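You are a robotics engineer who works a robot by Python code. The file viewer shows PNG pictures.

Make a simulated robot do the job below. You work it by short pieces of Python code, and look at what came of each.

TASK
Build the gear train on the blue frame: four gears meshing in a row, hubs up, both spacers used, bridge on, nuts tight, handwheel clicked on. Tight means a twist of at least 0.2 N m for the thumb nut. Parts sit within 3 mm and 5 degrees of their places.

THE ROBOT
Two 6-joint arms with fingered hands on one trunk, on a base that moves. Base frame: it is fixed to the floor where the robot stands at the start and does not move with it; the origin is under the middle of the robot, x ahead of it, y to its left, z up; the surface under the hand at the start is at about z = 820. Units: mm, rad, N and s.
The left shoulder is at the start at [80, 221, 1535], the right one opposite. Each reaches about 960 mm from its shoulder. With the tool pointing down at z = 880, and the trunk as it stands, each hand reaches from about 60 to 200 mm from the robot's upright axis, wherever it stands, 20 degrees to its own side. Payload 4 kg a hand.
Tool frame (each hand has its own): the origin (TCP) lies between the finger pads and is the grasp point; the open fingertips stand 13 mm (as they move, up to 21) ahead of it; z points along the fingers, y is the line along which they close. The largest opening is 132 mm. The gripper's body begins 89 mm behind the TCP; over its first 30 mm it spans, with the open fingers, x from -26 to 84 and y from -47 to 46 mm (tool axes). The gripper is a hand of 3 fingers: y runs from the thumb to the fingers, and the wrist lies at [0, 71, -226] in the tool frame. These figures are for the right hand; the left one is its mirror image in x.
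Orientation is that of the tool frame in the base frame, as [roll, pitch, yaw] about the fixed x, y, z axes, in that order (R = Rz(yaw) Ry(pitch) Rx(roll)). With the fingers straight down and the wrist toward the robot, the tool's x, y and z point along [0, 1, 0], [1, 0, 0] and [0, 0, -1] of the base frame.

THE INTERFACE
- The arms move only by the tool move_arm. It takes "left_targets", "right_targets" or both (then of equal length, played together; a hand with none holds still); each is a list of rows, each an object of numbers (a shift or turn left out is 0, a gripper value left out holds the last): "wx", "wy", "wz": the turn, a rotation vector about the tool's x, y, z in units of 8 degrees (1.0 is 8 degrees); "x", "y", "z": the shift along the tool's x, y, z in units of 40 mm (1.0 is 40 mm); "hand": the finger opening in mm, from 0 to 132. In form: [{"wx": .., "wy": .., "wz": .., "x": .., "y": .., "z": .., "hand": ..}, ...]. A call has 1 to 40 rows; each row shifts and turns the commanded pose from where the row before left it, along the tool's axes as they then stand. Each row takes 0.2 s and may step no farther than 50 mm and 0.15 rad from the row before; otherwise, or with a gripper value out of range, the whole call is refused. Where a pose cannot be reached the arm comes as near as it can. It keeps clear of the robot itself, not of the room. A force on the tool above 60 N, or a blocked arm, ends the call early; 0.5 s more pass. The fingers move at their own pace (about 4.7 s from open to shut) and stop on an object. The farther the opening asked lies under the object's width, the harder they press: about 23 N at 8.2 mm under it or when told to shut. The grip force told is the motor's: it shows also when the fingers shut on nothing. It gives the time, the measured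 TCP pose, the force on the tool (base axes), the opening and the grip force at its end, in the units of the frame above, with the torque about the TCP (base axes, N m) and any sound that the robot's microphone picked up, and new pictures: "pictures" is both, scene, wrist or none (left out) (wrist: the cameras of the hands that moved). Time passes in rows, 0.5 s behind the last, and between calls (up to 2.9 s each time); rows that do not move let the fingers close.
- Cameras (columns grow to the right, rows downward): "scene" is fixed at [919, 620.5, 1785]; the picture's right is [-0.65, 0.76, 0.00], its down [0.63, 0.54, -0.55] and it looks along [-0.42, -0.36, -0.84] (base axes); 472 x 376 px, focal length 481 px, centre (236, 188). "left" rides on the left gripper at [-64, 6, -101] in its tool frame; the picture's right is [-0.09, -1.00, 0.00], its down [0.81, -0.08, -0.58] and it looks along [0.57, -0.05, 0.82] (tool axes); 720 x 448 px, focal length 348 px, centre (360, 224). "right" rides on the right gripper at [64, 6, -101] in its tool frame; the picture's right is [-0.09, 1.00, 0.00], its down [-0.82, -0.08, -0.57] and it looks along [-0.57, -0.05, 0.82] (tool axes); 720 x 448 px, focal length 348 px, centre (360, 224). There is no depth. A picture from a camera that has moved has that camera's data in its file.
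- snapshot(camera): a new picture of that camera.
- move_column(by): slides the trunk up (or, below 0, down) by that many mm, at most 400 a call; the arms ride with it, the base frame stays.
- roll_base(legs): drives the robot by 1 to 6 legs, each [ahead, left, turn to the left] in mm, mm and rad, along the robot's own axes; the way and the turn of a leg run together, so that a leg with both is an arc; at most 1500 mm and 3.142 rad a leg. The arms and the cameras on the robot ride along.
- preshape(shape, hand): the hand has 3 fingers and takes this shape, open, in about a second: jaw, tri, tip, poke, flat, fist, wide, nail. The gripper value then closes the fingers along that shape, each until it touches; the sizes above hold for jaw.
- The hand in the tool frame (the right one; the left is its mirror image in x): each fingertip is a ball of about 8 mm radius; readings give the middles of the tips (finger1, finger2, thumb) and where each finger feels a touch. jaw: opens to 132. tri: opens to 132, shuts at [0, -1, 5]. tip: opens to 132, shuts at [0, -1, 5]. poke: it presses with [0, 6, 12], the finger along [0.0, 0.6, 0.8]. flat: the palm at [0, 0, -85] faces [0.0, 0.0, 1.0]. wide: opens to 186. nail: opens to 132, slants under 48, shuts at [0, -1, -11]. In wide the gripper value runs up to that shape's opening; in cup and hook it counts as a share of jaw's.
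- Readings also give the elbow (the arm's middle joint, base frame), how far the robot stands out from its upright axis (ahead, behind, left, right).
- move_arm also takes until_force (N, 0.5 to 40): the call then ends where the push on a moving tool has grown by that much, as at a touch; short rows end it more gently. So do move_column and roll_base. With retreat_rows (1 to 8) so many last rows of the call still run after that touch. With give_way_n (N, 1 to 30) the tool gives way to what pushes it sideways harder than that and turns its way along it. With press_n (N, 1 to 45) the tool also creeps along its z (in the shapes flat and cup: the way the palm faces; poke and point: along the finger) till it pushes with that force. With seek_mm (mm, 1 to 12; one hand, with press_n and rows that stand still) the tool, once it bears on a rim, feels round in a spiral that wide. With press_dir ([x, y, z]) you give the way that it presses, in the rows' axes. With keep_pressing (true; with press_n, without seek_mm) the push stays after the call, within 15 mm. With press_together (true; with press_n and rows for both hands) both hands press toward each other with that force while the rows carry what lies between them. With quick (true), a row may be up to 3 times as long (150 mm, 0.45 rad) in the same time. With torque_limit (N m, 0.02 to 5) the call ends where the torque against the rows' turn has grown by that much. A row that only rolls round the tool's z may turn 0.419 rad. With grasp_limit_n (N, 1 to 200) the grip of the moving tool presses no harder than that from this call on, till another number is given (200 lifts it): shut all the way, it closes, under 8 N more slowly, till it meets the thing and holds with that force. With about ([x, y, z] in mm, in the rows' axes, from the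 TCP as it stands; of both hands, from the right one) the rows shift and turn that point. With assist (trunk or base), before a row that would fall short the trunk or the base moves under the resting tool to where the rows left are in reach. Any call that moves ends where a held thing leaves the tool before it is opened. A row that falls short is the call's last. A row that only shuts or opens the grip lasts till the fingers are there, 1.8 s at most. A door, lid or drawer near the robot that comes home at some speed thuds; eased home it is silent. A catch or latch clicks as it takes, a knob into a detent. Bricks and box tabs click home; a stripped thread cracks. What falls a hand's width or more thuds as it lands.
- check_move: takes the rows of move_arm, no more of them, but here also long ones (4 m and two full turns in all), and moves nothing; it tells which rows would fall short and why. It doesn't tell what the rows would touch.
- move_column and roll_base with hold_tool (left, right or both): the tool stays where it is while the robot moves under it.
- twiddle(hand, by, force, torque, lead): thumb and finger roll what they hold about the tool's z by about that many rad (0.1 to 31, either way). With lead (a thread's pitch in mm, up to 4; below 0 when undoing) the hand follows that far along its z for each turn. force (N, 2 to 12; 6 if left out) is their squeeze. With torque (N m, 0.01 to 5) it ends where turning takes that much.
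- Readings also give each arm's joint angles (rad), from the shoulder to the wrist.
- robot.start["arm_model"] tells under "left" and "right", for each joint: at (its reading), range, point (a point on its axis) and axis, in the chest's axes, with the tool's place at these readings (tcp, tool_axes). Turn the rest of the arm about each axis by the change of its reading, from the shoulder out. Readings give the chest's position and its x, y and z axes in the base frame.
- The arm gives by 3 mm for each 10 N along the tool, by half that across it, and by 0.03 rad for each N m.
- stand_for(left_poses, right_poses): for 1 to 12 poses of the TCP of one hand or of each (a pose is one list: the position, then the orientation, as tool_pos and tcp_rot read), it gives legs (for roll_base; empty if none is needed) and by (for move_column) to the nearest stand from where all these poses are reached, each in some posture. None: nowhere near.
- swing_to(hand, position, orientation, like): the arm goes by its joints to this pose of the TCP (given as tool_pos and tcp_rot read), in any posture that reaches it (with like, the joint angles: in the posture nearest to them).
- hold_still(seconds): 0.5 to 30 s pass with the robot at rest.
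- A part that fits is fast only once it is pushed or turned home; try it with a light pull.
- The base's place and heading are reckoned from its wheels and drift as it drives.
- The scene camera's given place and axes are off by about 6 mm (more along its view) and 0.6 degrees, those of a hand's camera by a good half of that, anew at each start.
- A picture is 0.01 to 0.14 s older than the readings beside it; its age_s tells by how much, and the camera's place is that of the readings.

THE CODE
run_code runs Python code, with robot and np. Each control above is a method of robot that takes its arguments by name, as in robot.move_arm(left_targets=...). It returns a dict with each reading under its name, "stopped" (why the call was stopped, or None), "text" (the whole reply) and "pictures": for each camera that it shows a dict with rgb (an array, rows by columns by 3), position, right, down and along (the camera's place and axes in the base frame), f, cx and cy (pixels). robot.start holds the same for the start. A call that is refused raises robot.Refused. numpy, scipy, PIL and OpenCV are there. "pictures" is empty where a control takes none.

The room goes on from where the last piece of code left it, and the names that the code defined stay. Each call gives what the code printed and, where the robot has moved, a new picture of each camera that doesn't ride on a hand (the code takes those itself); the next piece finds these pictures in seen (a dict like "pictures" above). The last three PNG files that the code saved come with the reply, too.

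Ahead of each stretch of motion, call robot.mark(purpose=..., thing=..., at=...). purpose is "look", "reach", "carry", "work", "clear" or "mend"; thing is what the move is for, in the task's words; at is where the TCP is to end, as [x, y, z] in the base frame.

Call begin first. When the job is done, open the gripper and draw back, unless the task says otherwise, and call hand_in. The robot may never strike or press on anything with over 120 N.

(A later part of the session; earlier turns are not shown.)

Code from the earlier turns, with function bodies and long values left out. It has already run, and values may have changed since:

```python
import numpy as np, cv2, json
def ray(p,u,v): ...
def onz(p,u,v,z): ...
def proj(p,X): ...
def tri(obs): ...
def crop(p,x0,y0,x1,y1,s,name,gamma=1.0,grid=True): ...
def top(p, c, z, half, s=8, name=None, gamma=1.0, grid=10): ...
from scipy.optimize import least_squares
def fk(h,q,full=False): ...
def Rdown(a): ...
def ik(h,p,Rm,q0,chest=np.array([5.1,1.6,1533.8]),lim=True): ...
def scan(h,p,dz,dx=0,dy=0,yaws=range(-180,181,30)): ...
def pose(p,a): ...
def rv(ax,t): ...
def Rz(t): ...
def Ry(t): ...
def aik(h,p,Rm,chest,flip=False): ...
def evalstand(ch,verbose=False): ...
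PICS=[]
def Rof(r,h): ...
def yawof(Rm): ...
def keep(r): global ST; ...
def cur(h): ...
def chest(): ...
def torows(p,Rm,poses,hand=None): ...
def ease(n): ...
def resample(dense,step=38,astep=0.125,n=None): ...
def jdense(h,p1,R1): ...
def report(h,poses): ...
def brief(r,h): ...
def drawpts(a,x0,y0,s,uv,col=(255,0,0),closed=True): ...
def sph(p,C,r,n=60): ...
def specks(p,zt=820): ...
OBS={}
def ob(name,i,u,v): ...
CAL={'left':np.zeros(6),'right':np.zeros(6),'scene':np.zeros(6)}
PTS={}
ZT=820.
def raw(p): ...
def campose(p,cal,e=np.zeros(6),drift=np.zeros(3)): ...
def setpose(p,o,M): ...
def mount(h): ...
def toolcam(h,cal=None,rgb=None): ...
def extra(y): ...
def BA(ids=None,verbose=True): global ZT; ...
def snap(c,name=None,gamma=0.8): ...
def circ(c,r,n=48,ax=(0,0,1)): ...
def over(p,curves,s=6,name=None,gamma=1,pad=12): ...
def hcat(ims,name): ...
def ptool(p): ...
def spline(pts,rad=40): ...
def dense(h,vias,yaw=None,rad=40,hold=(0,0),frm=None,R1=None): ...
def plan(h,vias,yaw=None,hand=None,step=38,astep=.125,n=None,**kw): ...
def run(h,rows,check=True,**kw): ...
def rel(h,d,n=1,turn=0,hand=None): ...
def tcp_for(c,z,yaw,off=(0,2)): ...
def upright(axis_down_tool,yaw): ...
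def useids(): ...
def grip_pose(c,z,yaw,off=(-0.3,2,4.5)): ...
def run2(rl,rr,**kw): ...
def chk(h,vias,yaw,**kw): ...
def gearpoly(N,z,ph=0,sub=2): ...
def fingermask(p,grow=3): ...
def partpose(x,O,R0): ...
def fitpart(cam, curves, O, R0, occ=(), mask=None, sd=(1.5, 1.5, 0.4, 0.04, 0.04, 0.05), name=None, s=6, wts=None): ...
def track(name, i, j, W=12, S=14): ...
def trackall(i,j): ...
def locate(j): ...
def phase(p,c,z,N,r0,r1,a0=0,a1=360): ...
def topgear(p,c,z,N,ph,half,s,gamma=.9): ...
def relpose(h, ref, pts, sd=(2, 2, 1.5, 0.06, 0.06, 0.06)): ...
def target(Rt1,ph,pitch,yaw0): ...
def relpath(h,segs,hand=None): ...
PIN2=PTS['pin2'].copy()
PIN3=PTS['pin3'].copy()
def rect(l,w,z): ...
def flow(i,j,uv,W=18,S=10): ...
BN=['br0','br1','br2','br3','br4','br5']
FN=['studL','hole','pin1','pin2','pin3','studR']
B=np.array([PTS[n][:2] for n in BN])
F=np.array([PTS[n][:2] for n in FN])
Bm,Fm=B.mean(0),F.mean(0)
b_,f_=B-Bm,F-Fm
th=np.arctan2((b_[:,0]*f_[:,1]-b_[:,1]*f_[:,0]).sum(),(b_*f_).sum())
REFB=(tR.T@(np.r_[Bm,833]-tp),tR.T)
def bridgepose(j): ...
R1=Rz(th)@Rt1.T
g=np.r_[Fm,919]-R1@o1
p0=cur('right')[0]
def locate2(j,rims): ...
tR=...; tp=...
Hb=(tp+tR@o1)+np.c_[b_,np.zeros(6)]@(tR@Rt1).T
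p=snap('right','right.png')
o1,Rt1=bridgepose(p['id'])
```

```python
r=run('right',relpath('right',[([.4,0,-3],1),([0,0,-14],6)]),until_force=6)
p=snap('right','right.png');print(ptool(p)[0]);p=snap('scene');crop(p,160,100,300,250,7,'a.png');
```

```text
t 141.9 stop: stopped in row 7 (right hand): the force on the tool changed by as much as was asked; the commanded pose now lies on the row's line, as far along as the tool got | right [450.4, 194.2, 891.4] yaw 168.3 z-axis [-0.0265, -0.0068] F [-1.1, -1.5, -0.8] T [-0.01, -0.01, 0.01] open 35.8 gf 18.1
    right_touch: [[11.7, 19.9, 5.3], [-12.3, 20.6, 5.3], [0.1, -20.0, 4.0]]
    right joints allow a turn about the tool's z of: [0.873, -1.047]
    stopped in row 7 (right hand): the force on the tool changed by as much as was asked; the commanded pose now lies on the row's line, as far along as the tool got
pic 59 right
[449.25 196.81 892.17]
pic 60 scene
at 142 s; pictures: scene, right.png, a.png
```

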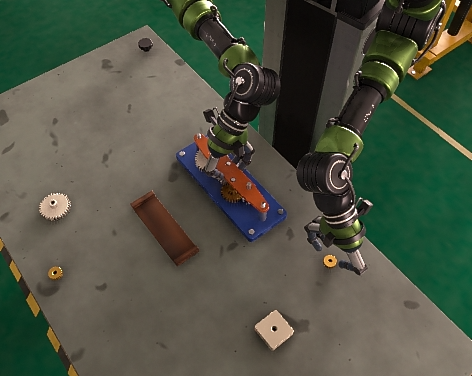

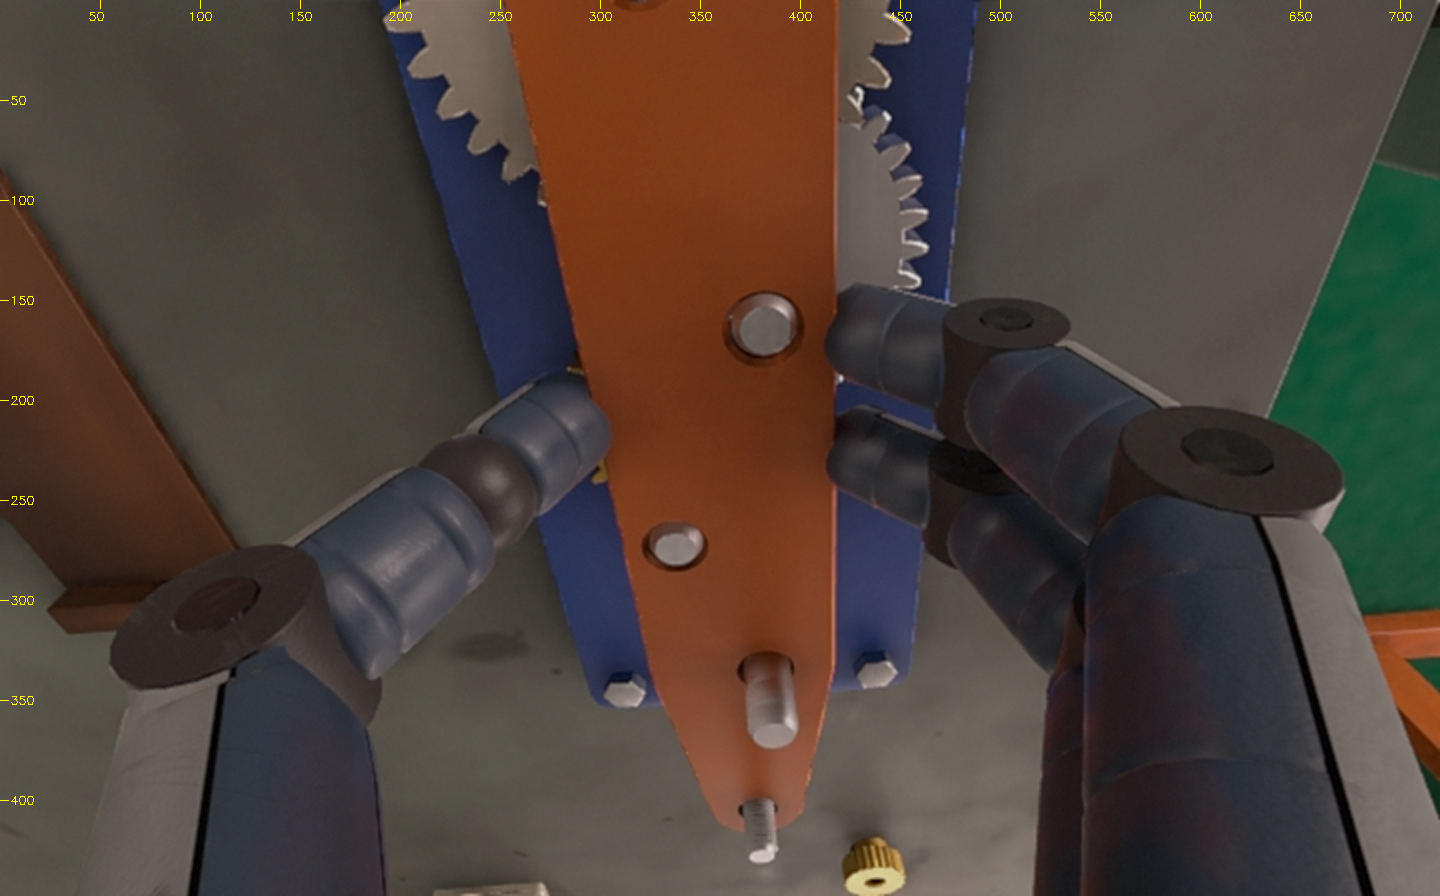

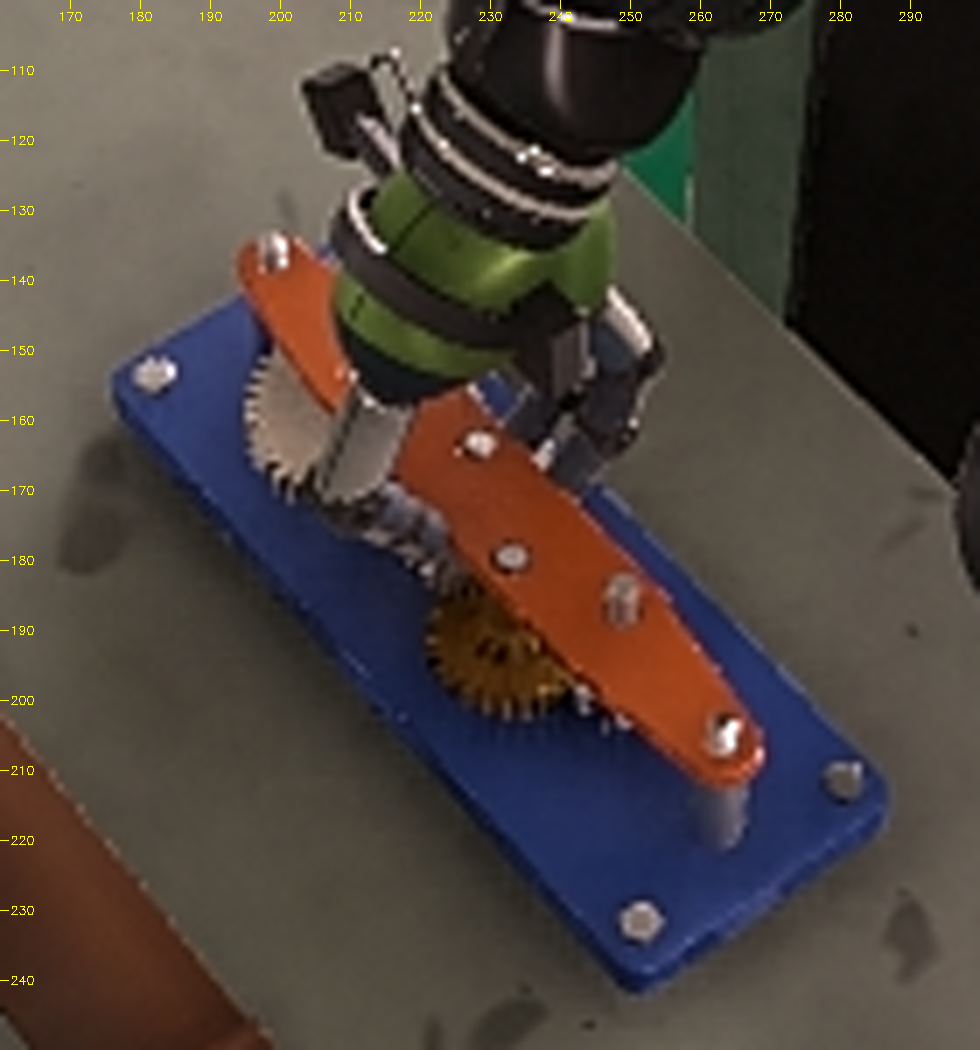

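```python
robot.mark(purpose='clear',thing='bridge',at=[450,195,940])
r=run('right',[{'hand':52}])
ps=snap('right','a.png')
AXN=[0,-.02,1]
Rl=upright(AXN,-100);gl=np.r_[PTS['nut2'][:2],ZT+12]-Rl@[0,1,4.3]
Rr=upright(AXN,160);gr=np.r_[PTS['nut1'][:2],ZT+45]-Rr@[0,1,4.3]
robot.mark(purpose='reach',thing='thumb nuts',at=gl.tolist())
r=keep(robot.preshape(shape='tip',hand='left'))
pl=snap('left');trackall(42,pl['id']);frm=locate(pl['id'])
p0=cur('right')[0]
rr=plan('right',[p0+[0,0,55],[780,85,925],gr],R1=Rr,rad=[30,80],hand=lambda i,p:52 if i<4 else 42,hold=(30,10),step=32)
rl=plan('left',[gl],R1=Rl,hand=42,n=len(rr),frm=frm)
r=run2(rl,rr)
p=snap('left','left.png');print(ptool(p)[0],gl);snap('right','right.png');
```

```text
t 143.1 stop: None | right [450.4, 194.2, 891.0] yaw 168.3 z-axis [-0.0292, -0.0052] F [0.0, -1.0, -0.6] T [0.02, 0.0, -0.02] open 51.3 gf 0.0
    left_mean force: [-0.29, 0.06, 0.01]
    right_mean force: [-0.16, -0.39, 0.0]
    right joints allow a turn about the tool's z of: [0.873, -1.047]
pic 61 right
pic 62 left
{'blockhole': 0.96, 'nut2': 0.97}
located 2 0.0896277998115238
t 148.4 stop: None | left [460.8, 491.4, 838.3] yaw -100.0 z-axis [-0.0054, -0.0189] F [-0.1, -0.9, 0.0] T [0.02, -0.03, 0.01] open 41.2 gf 0.1
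    left joints allow a turn about the tool's z of: [0.175, -1.571]
    right joints allow a turn about the tool's z of: [0.873, -0.349]
t 148.4 stop: None | right [859.9, 65.5, 869.5] yaw 160.0 z-axis [-0.0231, 0.0084] F [0.5, -0.3, -0.4] T [0.02, -0.01, -0.01] open 42.7 gf 0.1
    left joints allow a turn about the tool's z of: [0.175, -1.571]
    right joints allow a turn about the tool's z of: [0.873, -0.349]
pic 63 left
[461.35 489.12 837.3 ] [461.06 490.42 837.6 ]
pic 64 right
at 148 s; pictures: scene, a.png, left.png, right.png
```

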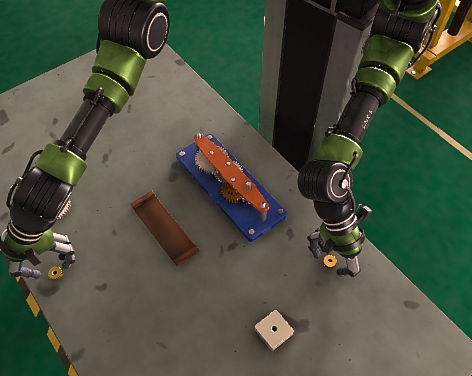

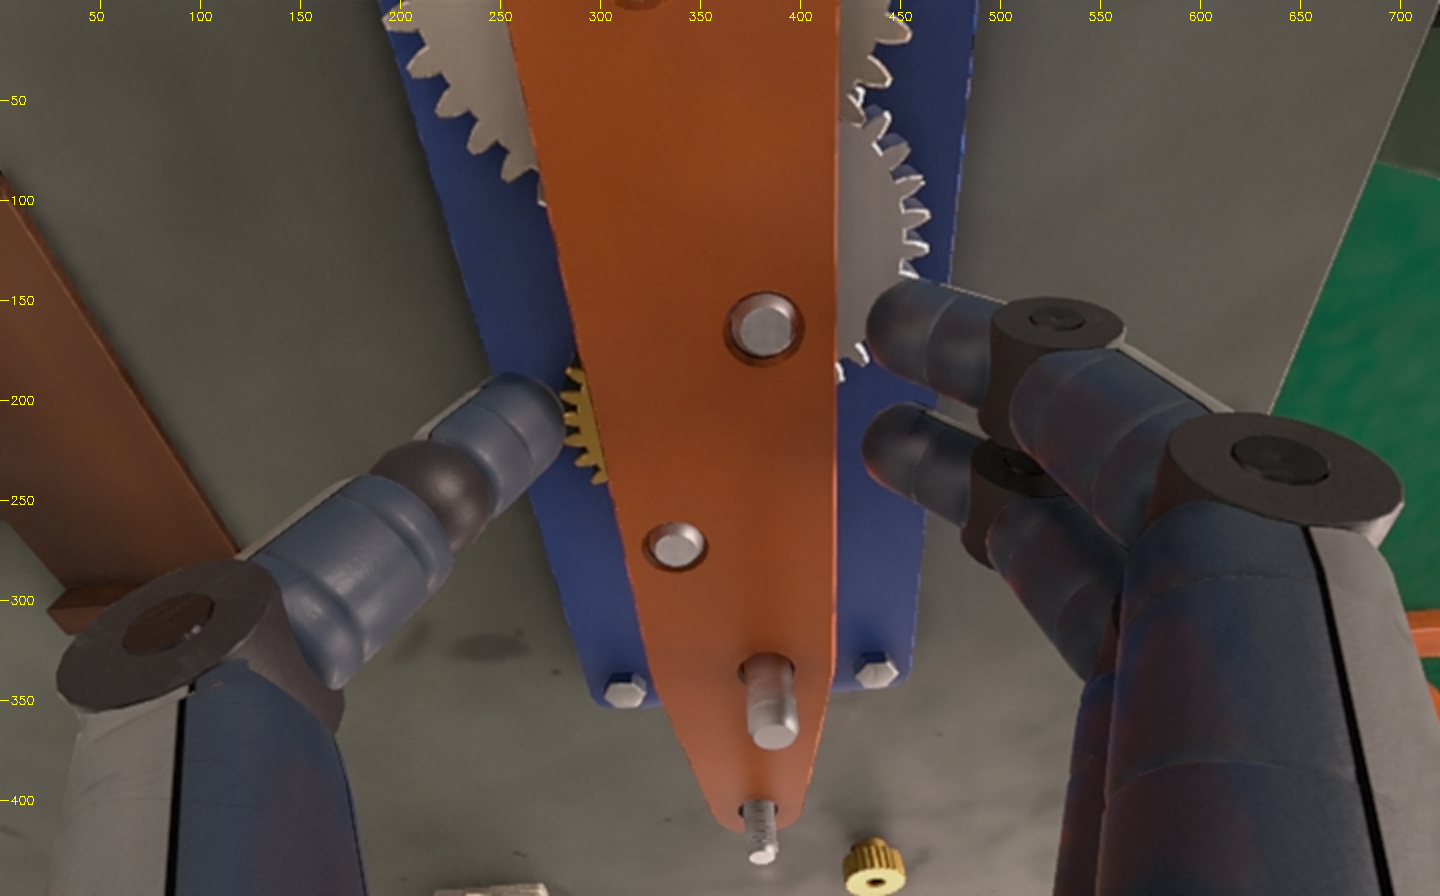

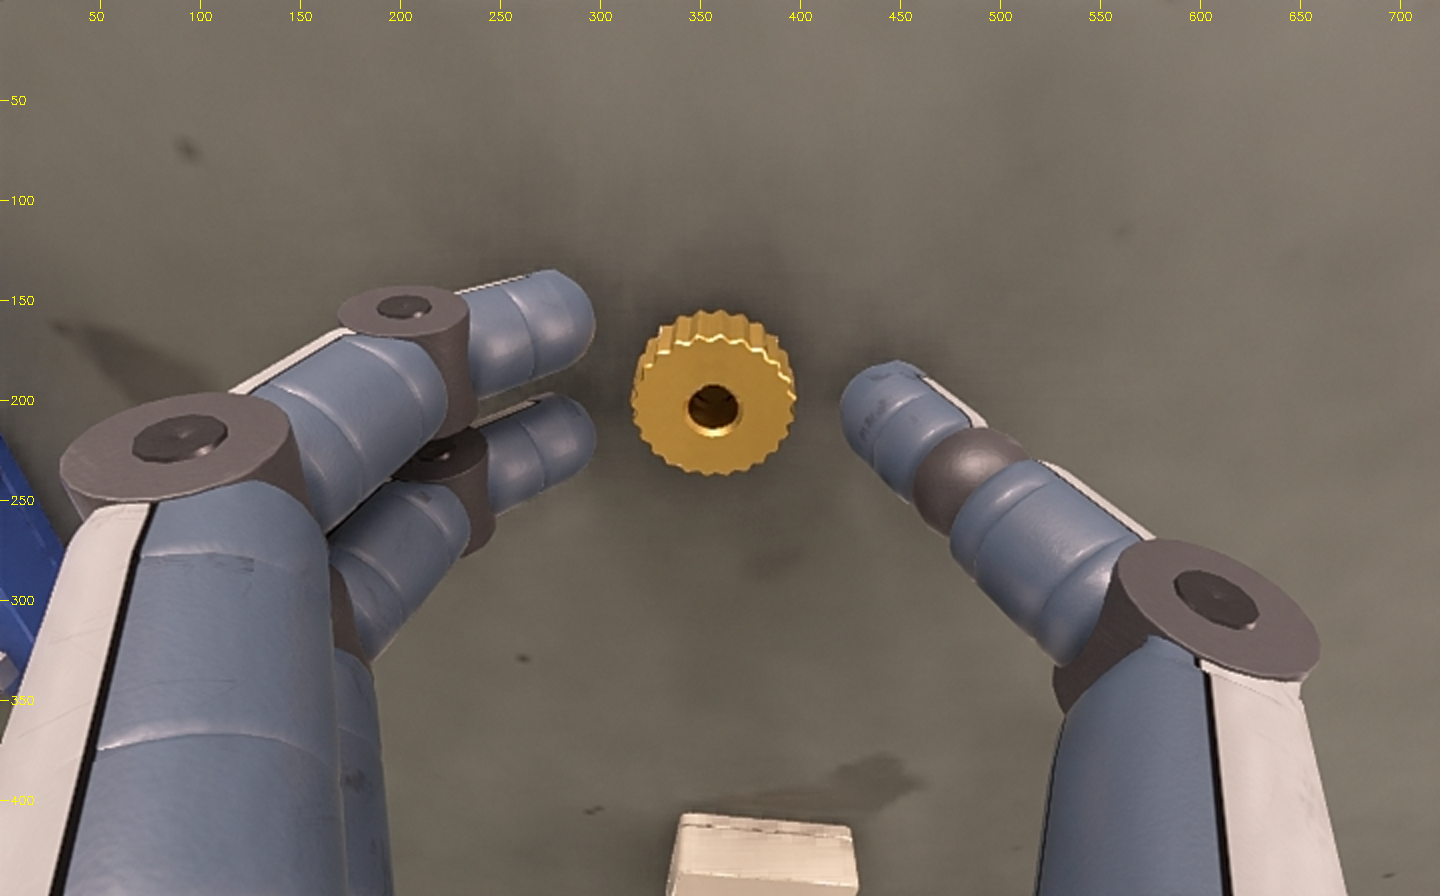

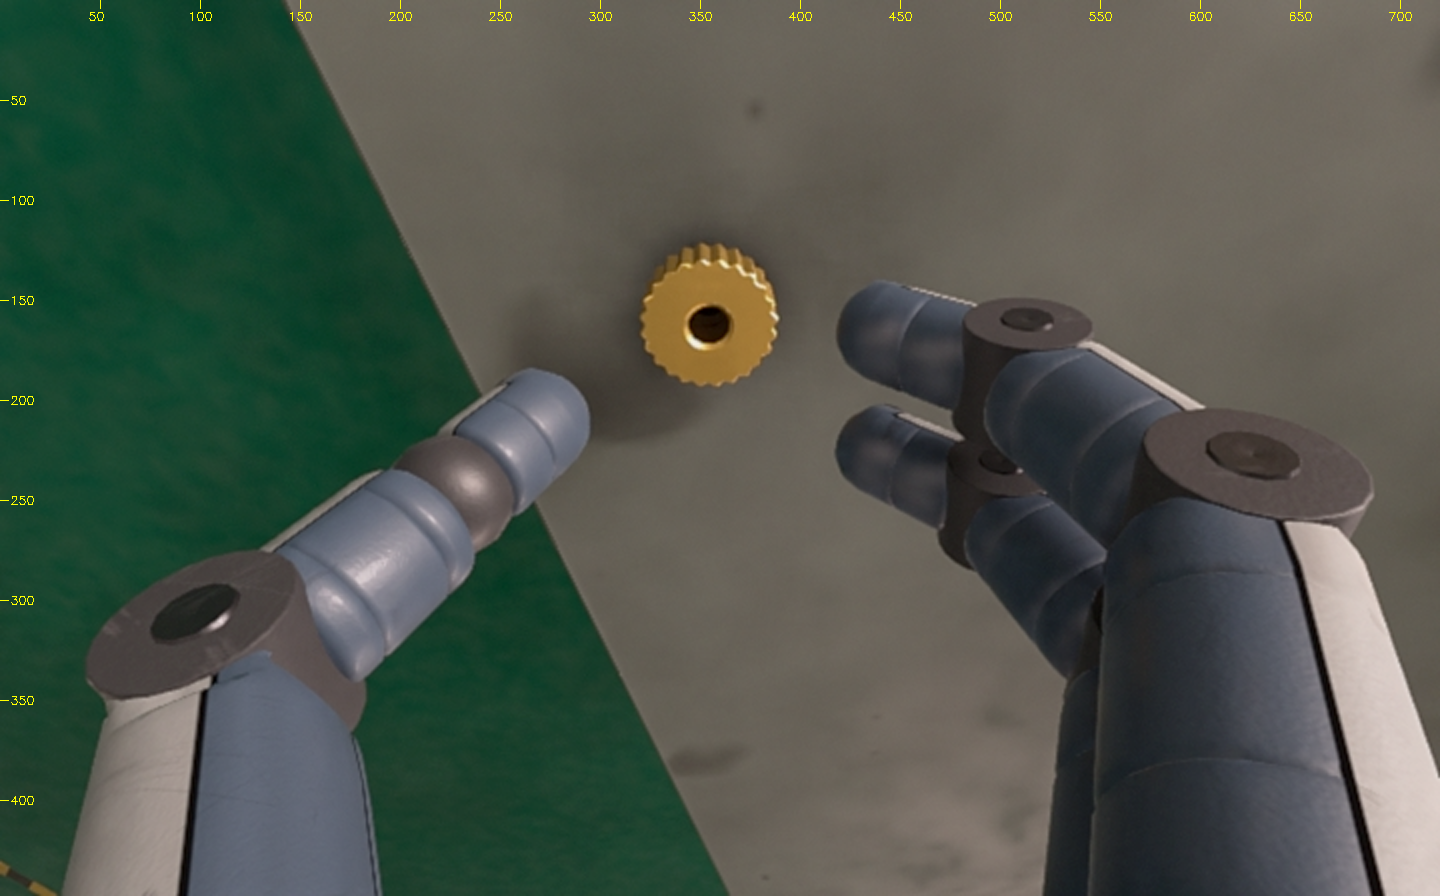

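```python
c=toolcam('left');print(onz(c,356.8,204.5,.5))
SL=PTS['studL'].copy();SR=PTS['studR'].copy()
for h,S_,ys in [('left',SL,range(-260,-60,10)),('right',SR,range(80,260,10))]:
    print(h,[(a,round(float(min(aik(h,[S_[0],S_[1],z],Rdown(a),chest())[1] for z in (907,920))),2)) for a in ys])
r=run('left',[{'hand':0}]*4,grasp_limit_n=10);print(r['left_fingertips'])
robot.mark(purpose='carry',thing='thumb nut',at=[SL[0],SL[1],917])
if 17<r['left_opening']<30:
    r=run('left',rel('left',[0,0,24],3))
p=snap('left','left.png')
hcat([crop(PICS[i],300,145,415,250,7,None,.9) for i in (63,65)],'a.png')
```

```text
[-0.34  0.8   0.5 ]
left [(-260, 0.46), (-250, 0.44), (-240, 0.43), (-230, 0.42), (-220, 0.41), (-210, 0.07), (-200, 0.04), (-190, 0.4), (-180, 0.42), (-170, 0.43), (-160, 0.44), (-150, 0.46), (-140, 0.47), (-130, 0.38), (-120, 0.27), (-110, 0.16), (-100, 0.06), (-90, -0.02), (-80, -0.1), (-70, -0.17)]
right [(80, -0.22), (90, -0.16), (100, -0.09), (110, -0.02), (120, 0.07), (130, 0.16), (140, 0.27), (150, 0.38), (160, 0.45), (170, 0.44), (180, 0.42), (190, 0.41), (200, 0.4), (210, 0.4), (220, 0.03), (230, 0.11), (240, 0.4), (250, 0.4)]
t 150.3 stop: None | left [460.8, 491.4, 838.1] yaw -100.0 z-axis [-0.0054, -0.0189] F [-0.7, 0.0, -0.5] T [0.02, 0.03, 0.01] open 19.2 gf 7.4
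    left_mean force: [-0.01, -0.11, 0.22]
    left_touch: [[-9.2, 13.3, 4.2], [7.7, 14.1, 4.8], [-0.6, -10.8, 4.0]]
    right_mean force: [0.2, -0.09, 0.1]
    left joints allow a turn about the tool's z of: [0.175, -1.571]
[[-12.3, 17.8, 5.0], [12.3, 18.9, 5.8], [-1.1, -19.0, 4.0]]
t 151.6 stop: None | left [460.4, 491.1, 860.3] yaw -100.0 z-axis [-0.0054, -0.0189] F [0.1, -0.4, 0.3] T [0.01, -0.02, 0.0] open 19.2 gf 7.3
    left_touch: [[-8.0, 13.0, 4.5], [7.1, 14.0, 5.4], [0.2, -10.7, 3.9]]
    left joints allow a turn about the tool's z of: [0.175, -1.396]
pic 65 left
at 152 s; pictures: scene, left.png, a.png
```

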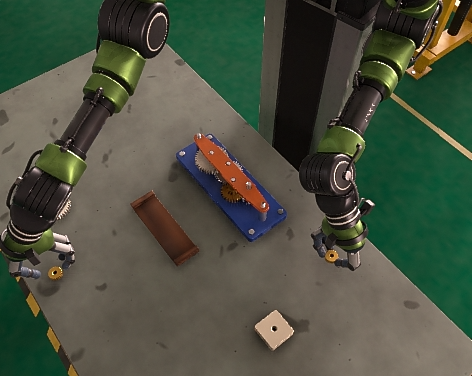

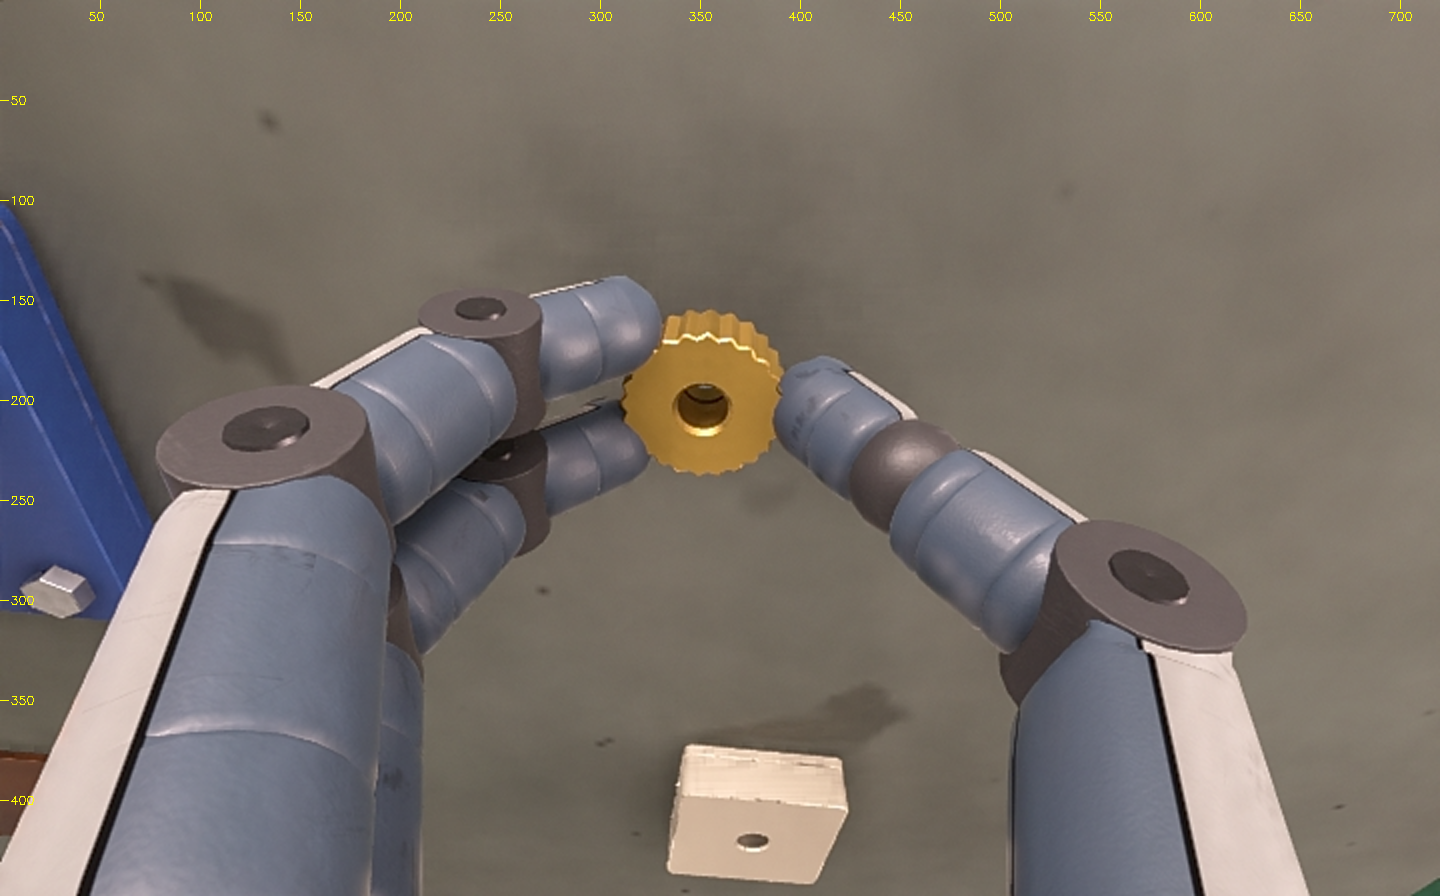

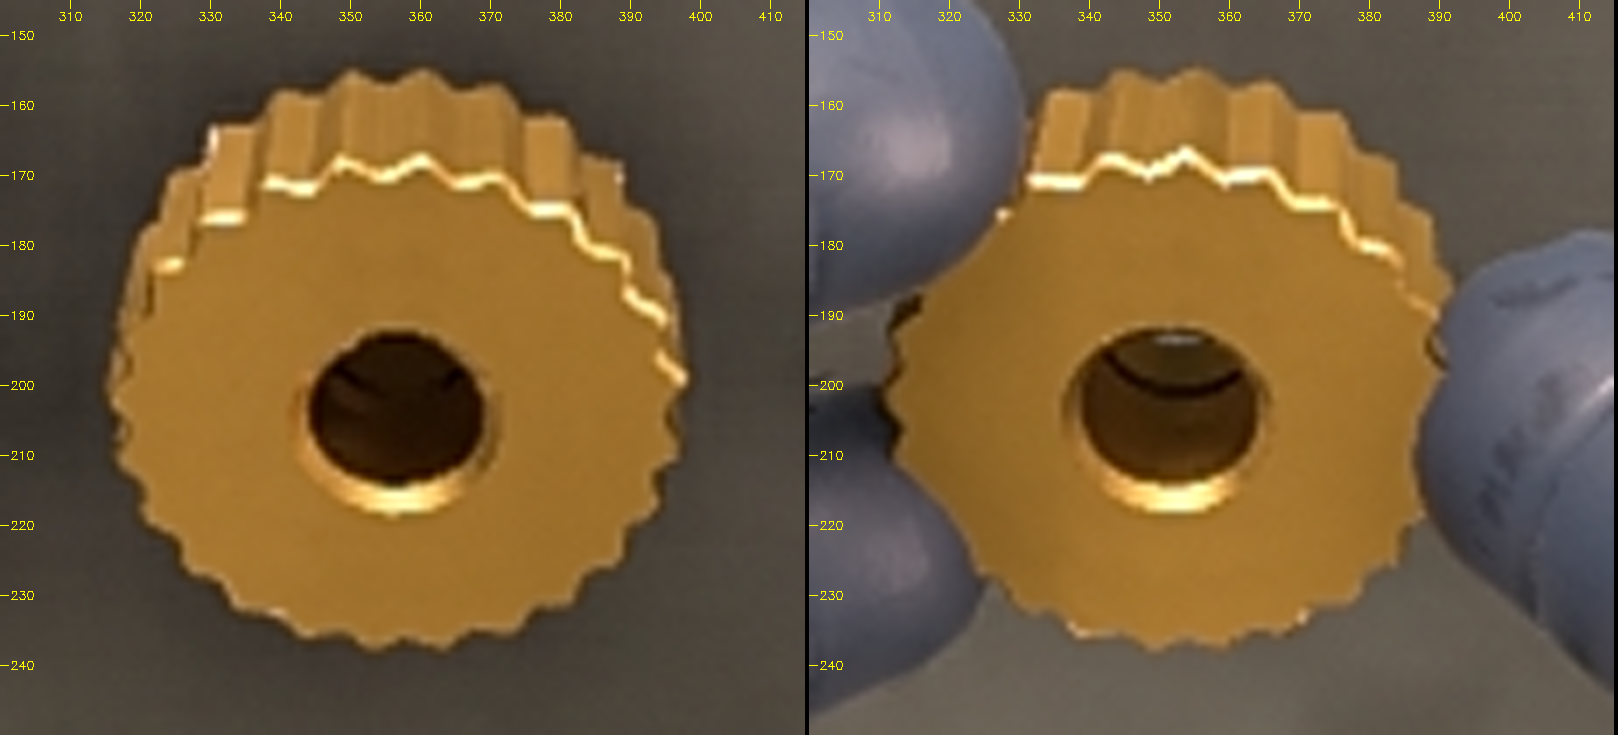

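```python
t1=onz(c,351.3,204.2,.5);ax=np.array([0,-.028,1]);end=t1+16*ax;print(t1,end)
R1=upright(ax,-140);g=SL+[0,0,22]-R1@end
p0=cur('left')[0]
r=run('left',plan('left',[p0+[12,-25,45],[490,390,955],g+[0,0,15],g],R1=R1,rad=[30,50,20],hold=(40,10),step=30))
p=snap('left','left.png');print(ptool(p)[0],g)
```

```text
[-0.29  2.65  0.5 ] [-0.29  2.2  16.5 ]
t 154.4 stop: None | left [476.5, 314.2, 943.0] yaw -140.1 z-axis [-0.0209, -0.0227] F [-0.5, -0.2, -1.0] T [0.01, -0.02, -0.01] open 19.2 gf 6.8
    left_touch: [[-8.7, 13.7, 5.5], [8.2, 13.7, 5.2], [0.2, -12.7, 4.4]]
    left joints allow a turn about the tool's z of: [0.873, -0.698]
pic 66 left
[476.78 312.32 943.25] [475.78 314.89 941.35]
at 154 s; pictures: scene, left.png
```

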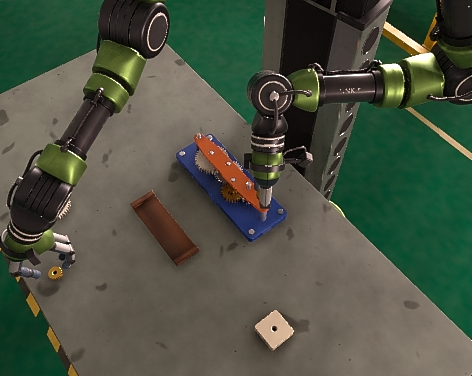

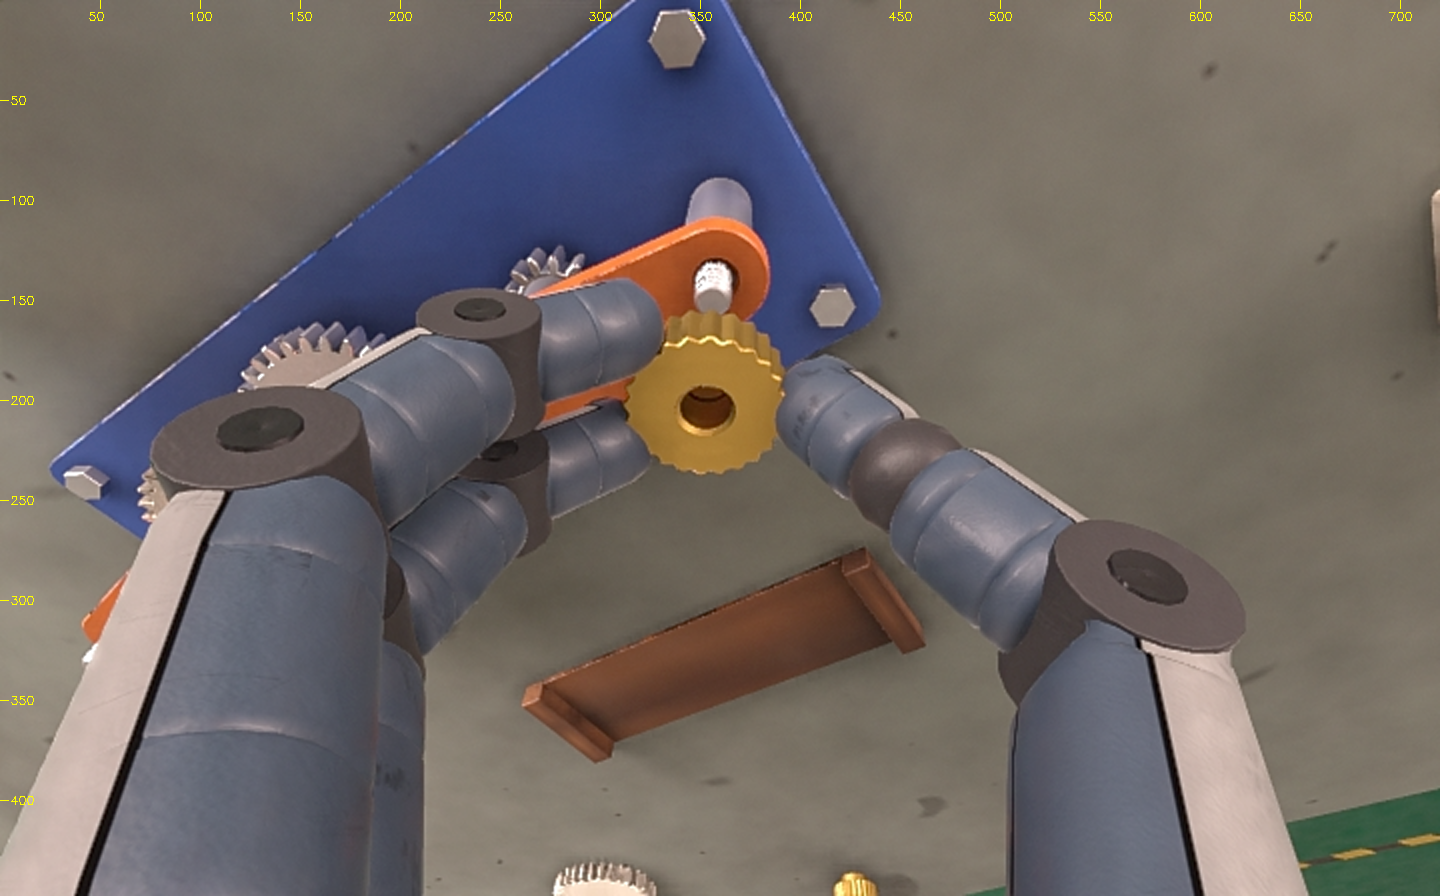

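```python
for n,u,v in [('studL',356.3,149.3),('bolt3',338.7,19.3),('bolt4',416.5,153.8),('bolt1',41.5,243)]: ob(n,66,u,v)
tp,tR=locate(66)
t1=onz(c,353.2,204,.5);ax=np.array([0,-.022,1]);end=t1+16*ax
d=onz(PICS[66],356.3,149.3,902.9)-(tp+tR@end);print(d,t1,tR@ax)
crop(PICS[66],300,120,415,250,7,'a.png',1.1)
if np.hypot(*d[:2])<4:
    r=run('left',relpath('left',[([d[0],d[1],d[2]+5],4),([0,0,-12],8)]),until_force=3)
    p=snap('left','left.png');tp,tR=ptool(p);print(tp+tR@end)
```

```text
located 4 0.9491524727549177
[ -2.18   1.91 -23.39] [-0.43  2.02  0.5 ] [-0.01 -0.01 -1.  ]
t 157.6 stop: stopped in row 12 (left hand): the force on the tool changed by as much as was asked; the commanded pose now lies on the row's line, as far along as the tool got | left [474.1, 316.1, 913.7] yaw -140.1 z-axis [-0.0215, -0.0219] F [0.1, 0.3, -1.9] T [0.01, 0.03, -0.04] open 18.9 gf 8.0
    left_touch: [[-8.1, 12.7, 4.6], [7.8, 13.1, 4.4], [0.4, -11.2, 4.8]]
    left joints allow a turn about the tool's z of: [0.873, -0.873]
    stopped in row 12 (left hand): the force on the tool changed by as much as was asked; the commanded pose now lies on the row's line, as far along as the tool got
pic 67 left
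[472.64 313.55 896.3 ]
at 158 s; pictures: scene, a.png, left.png
```

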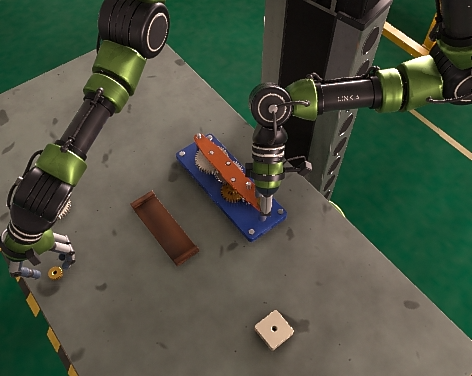

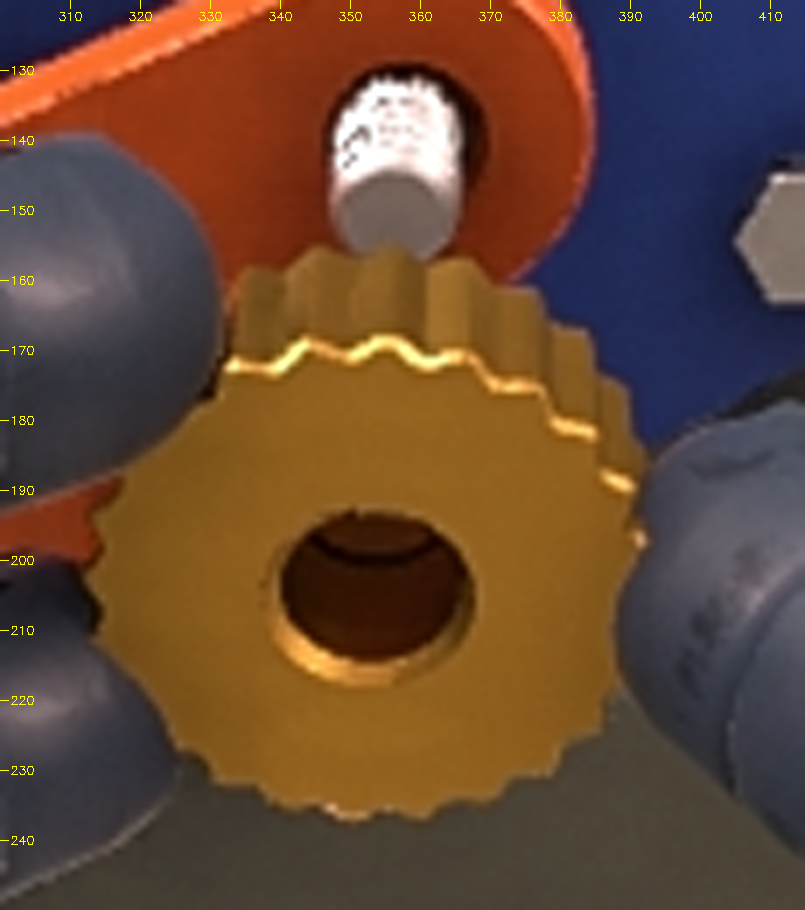

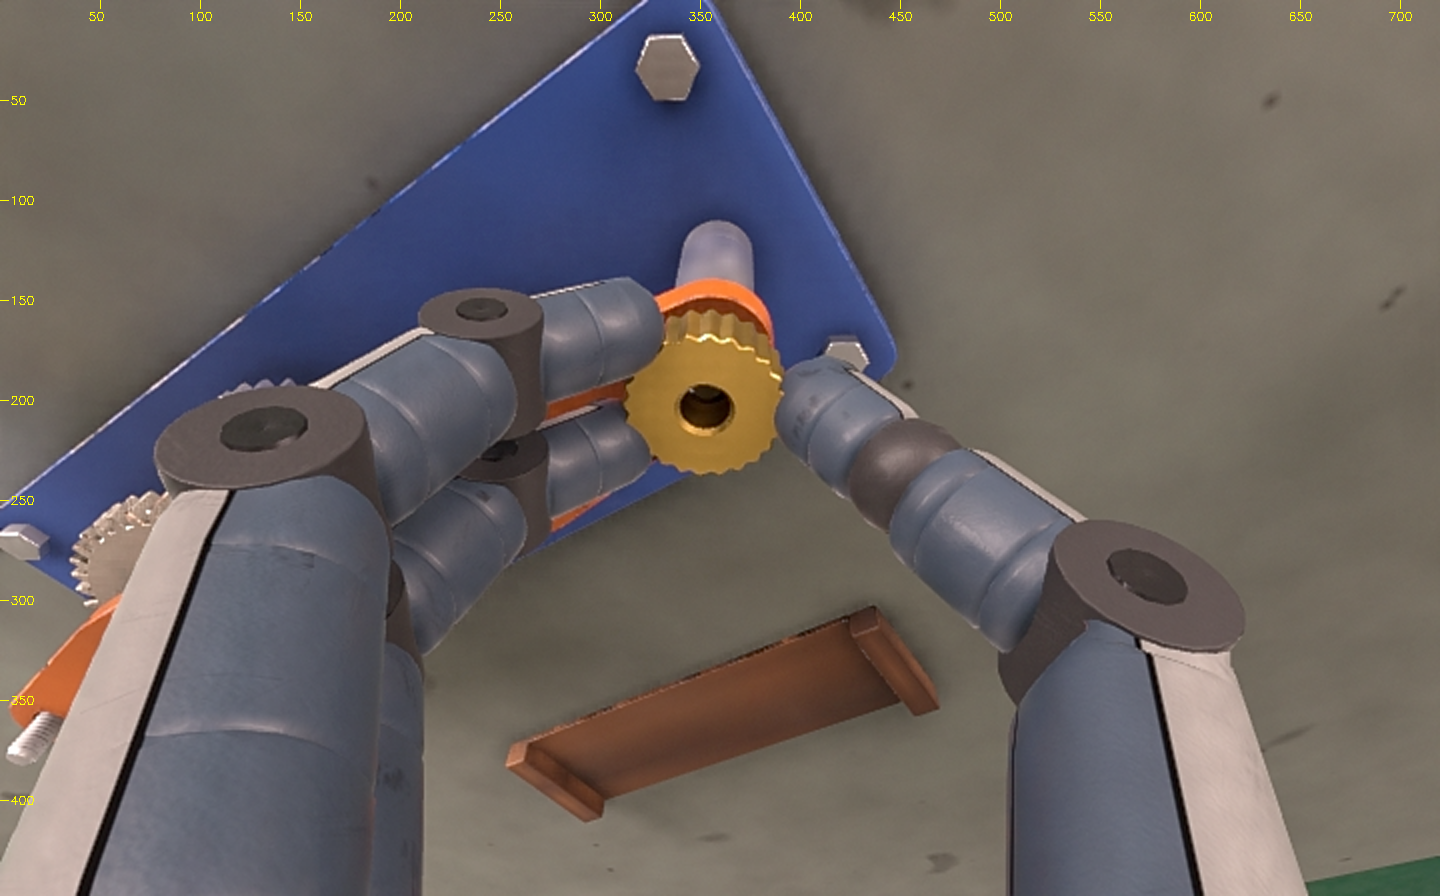

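```python
robot.mark(purpose='work',thing='thumb nut',at=[474,316,908])
r=keep(robot.twiddle(hand='left',by=6.3,force=6,torque=0.3,lead=1.25));brief(r,'left');print(r['left_fingertips'])
p=snap('left','left.png');print(ptool(p)[0])
```

```text
t 199.0 stop: None | left [474.9, 313.8, 911.1] yaw -141.5 z-axis [-0.0227, -0.0206] F [-0.2, -0.3, -0.6] T [-0.01, -0.01, 0.0] open 27.9 gf 0.2
    left_mean force: [-0.24, -0.07, -0.95]
    right_mean force: [0.22, 0.18, -0.09]
    fingers rolled: 6.301
    strokes: 7
[[-12.1, 22.6, 5.3], [11.9, 22.0, 6.6], [0.3, -23.2, 3.9]]
pic 68 left
[475.09 312.26 911.21]
at 199 s; pictures: scene, left.png
```

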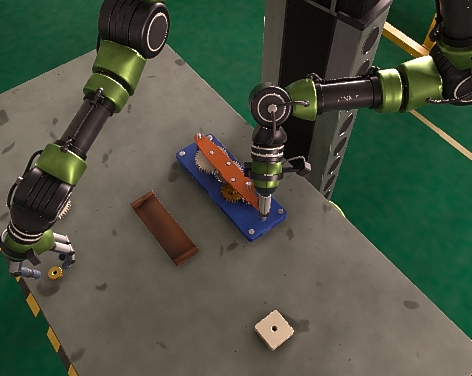

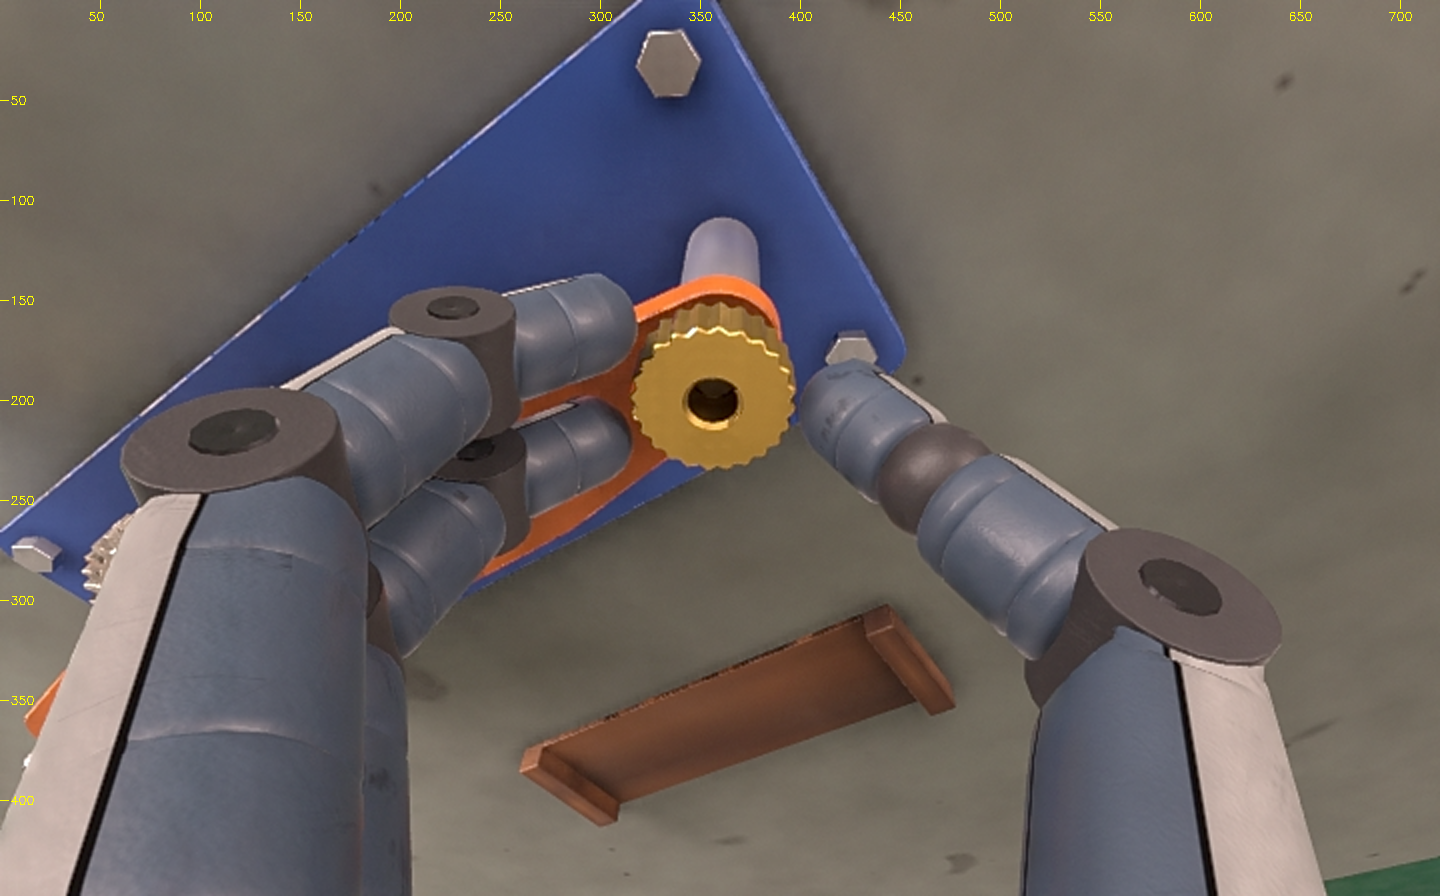

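```python
def axisz(p,u,v,c_):
    o,d=ray(p,u,v);t=((c_[:2]-o[:2])@d[:2])/(d[:2]@d[:2]);X=o+t*d;return X[2],X[:2]-c_[:2]
for j,l,uv in [(67,[('bolt3',333.7,34),('bolt4',422,178.5),('bolt1',10.5,272.5)],(353.2,204.2)),(68,[('bolt3',334.3,32.3),('bolt4',426,176),('bolt1',16.5,279)],(356.7,201.3))]:
    for n,u,v in l: ob(n,j,u,v)
    tp,tR=locate(j);print(tp,axisz(PICS[j],*uv,SL))
hcat([crop(PICS[i],305,100,410,245,7,None,.8) for i in (67,68)],'a.png')
```

```text
located 3 1.3838190239753771
[475.2  314.84 913.28] (np.float64(912.2028481803837), array([0.13, 0.11]))
located 3 2.164710430293752
[475.11 312.95 911.86] (np.float64(910.9382688914001), array([-0.01, -0.01]))
at 199 s; pictures: a.png
```

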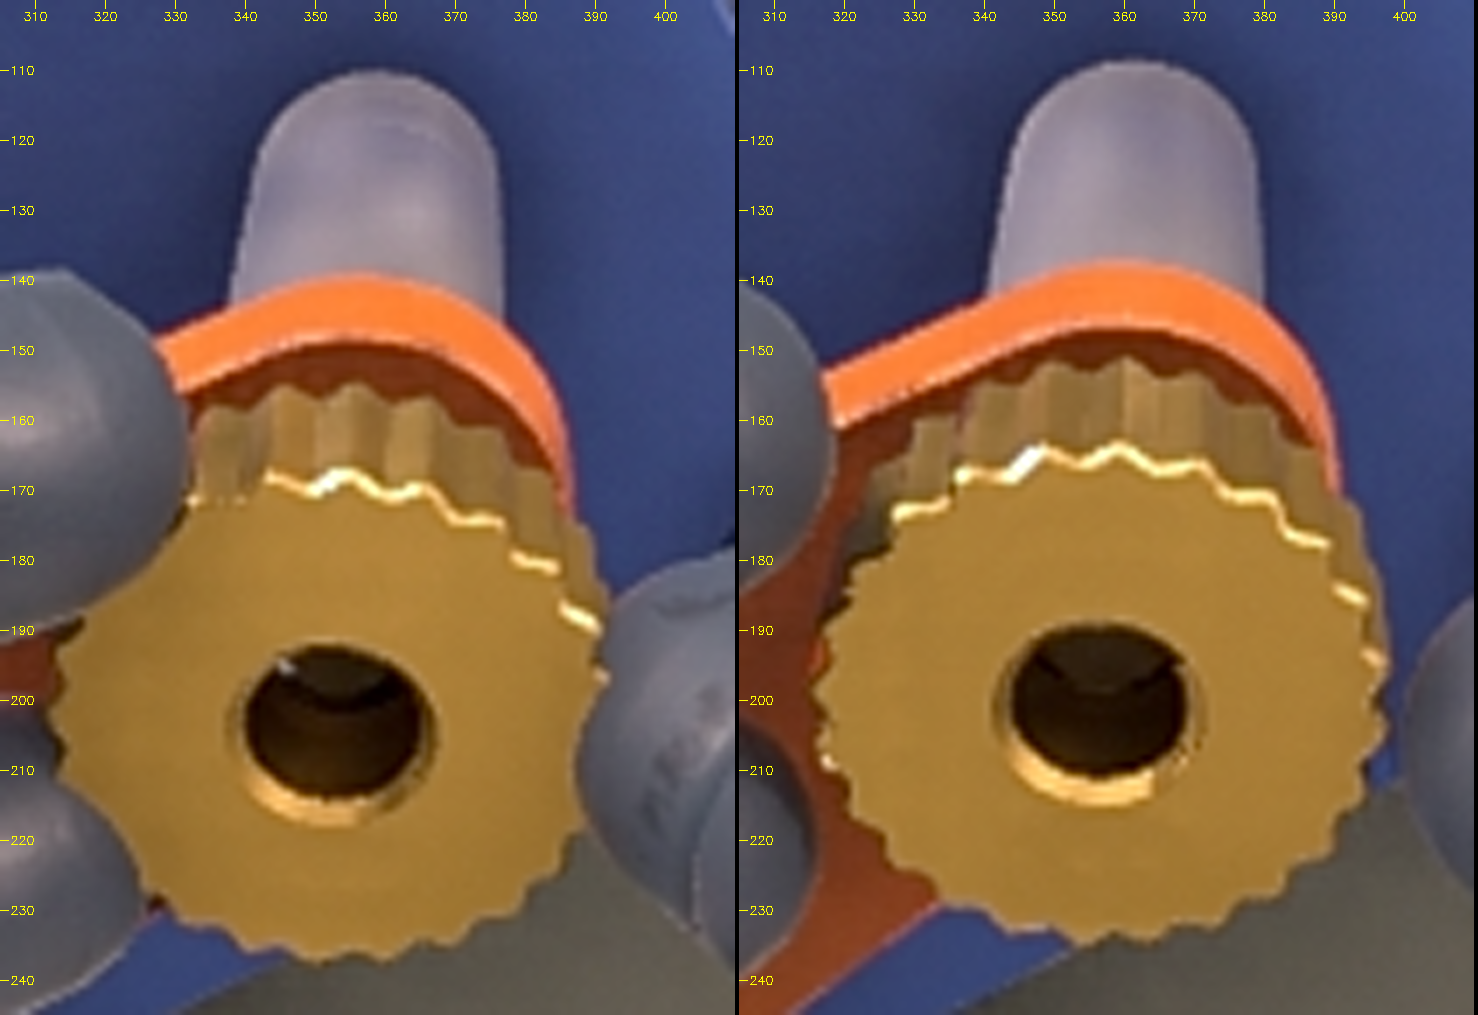

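```python
r=keep(robot.twiddle(hand='left',by=26,force=6,torque=0.3,lead=1.25));brief(r,'left');print(r['left_fingertips'])
p=snap('left','left.png');print(ptool(p)[0])
```

```text
t 257.5 stop: None | left [474.1, 314.6, 909.0] yaw -171.3 z-axis [-0.0265, -0.0223] F [-0.1, 0.7, 0.3] T [-0.02, 0.0, 0.01] open 29.0 gf 0.0
    left_mean force: [0.35, -0.39, -0.49]
    right_mean force: [0.01, 0.02, -0.18]
    fingers rolled: 9.948
    strokes: 10
[[-12.4, 23.5, 6.6], [12.4, 21.7, 4.8], [0.0, -24.3, 3.2]]
pic 69 left
[474.02 313.5  908.9 ]
at 258 s; pictures: scene, left.png
```

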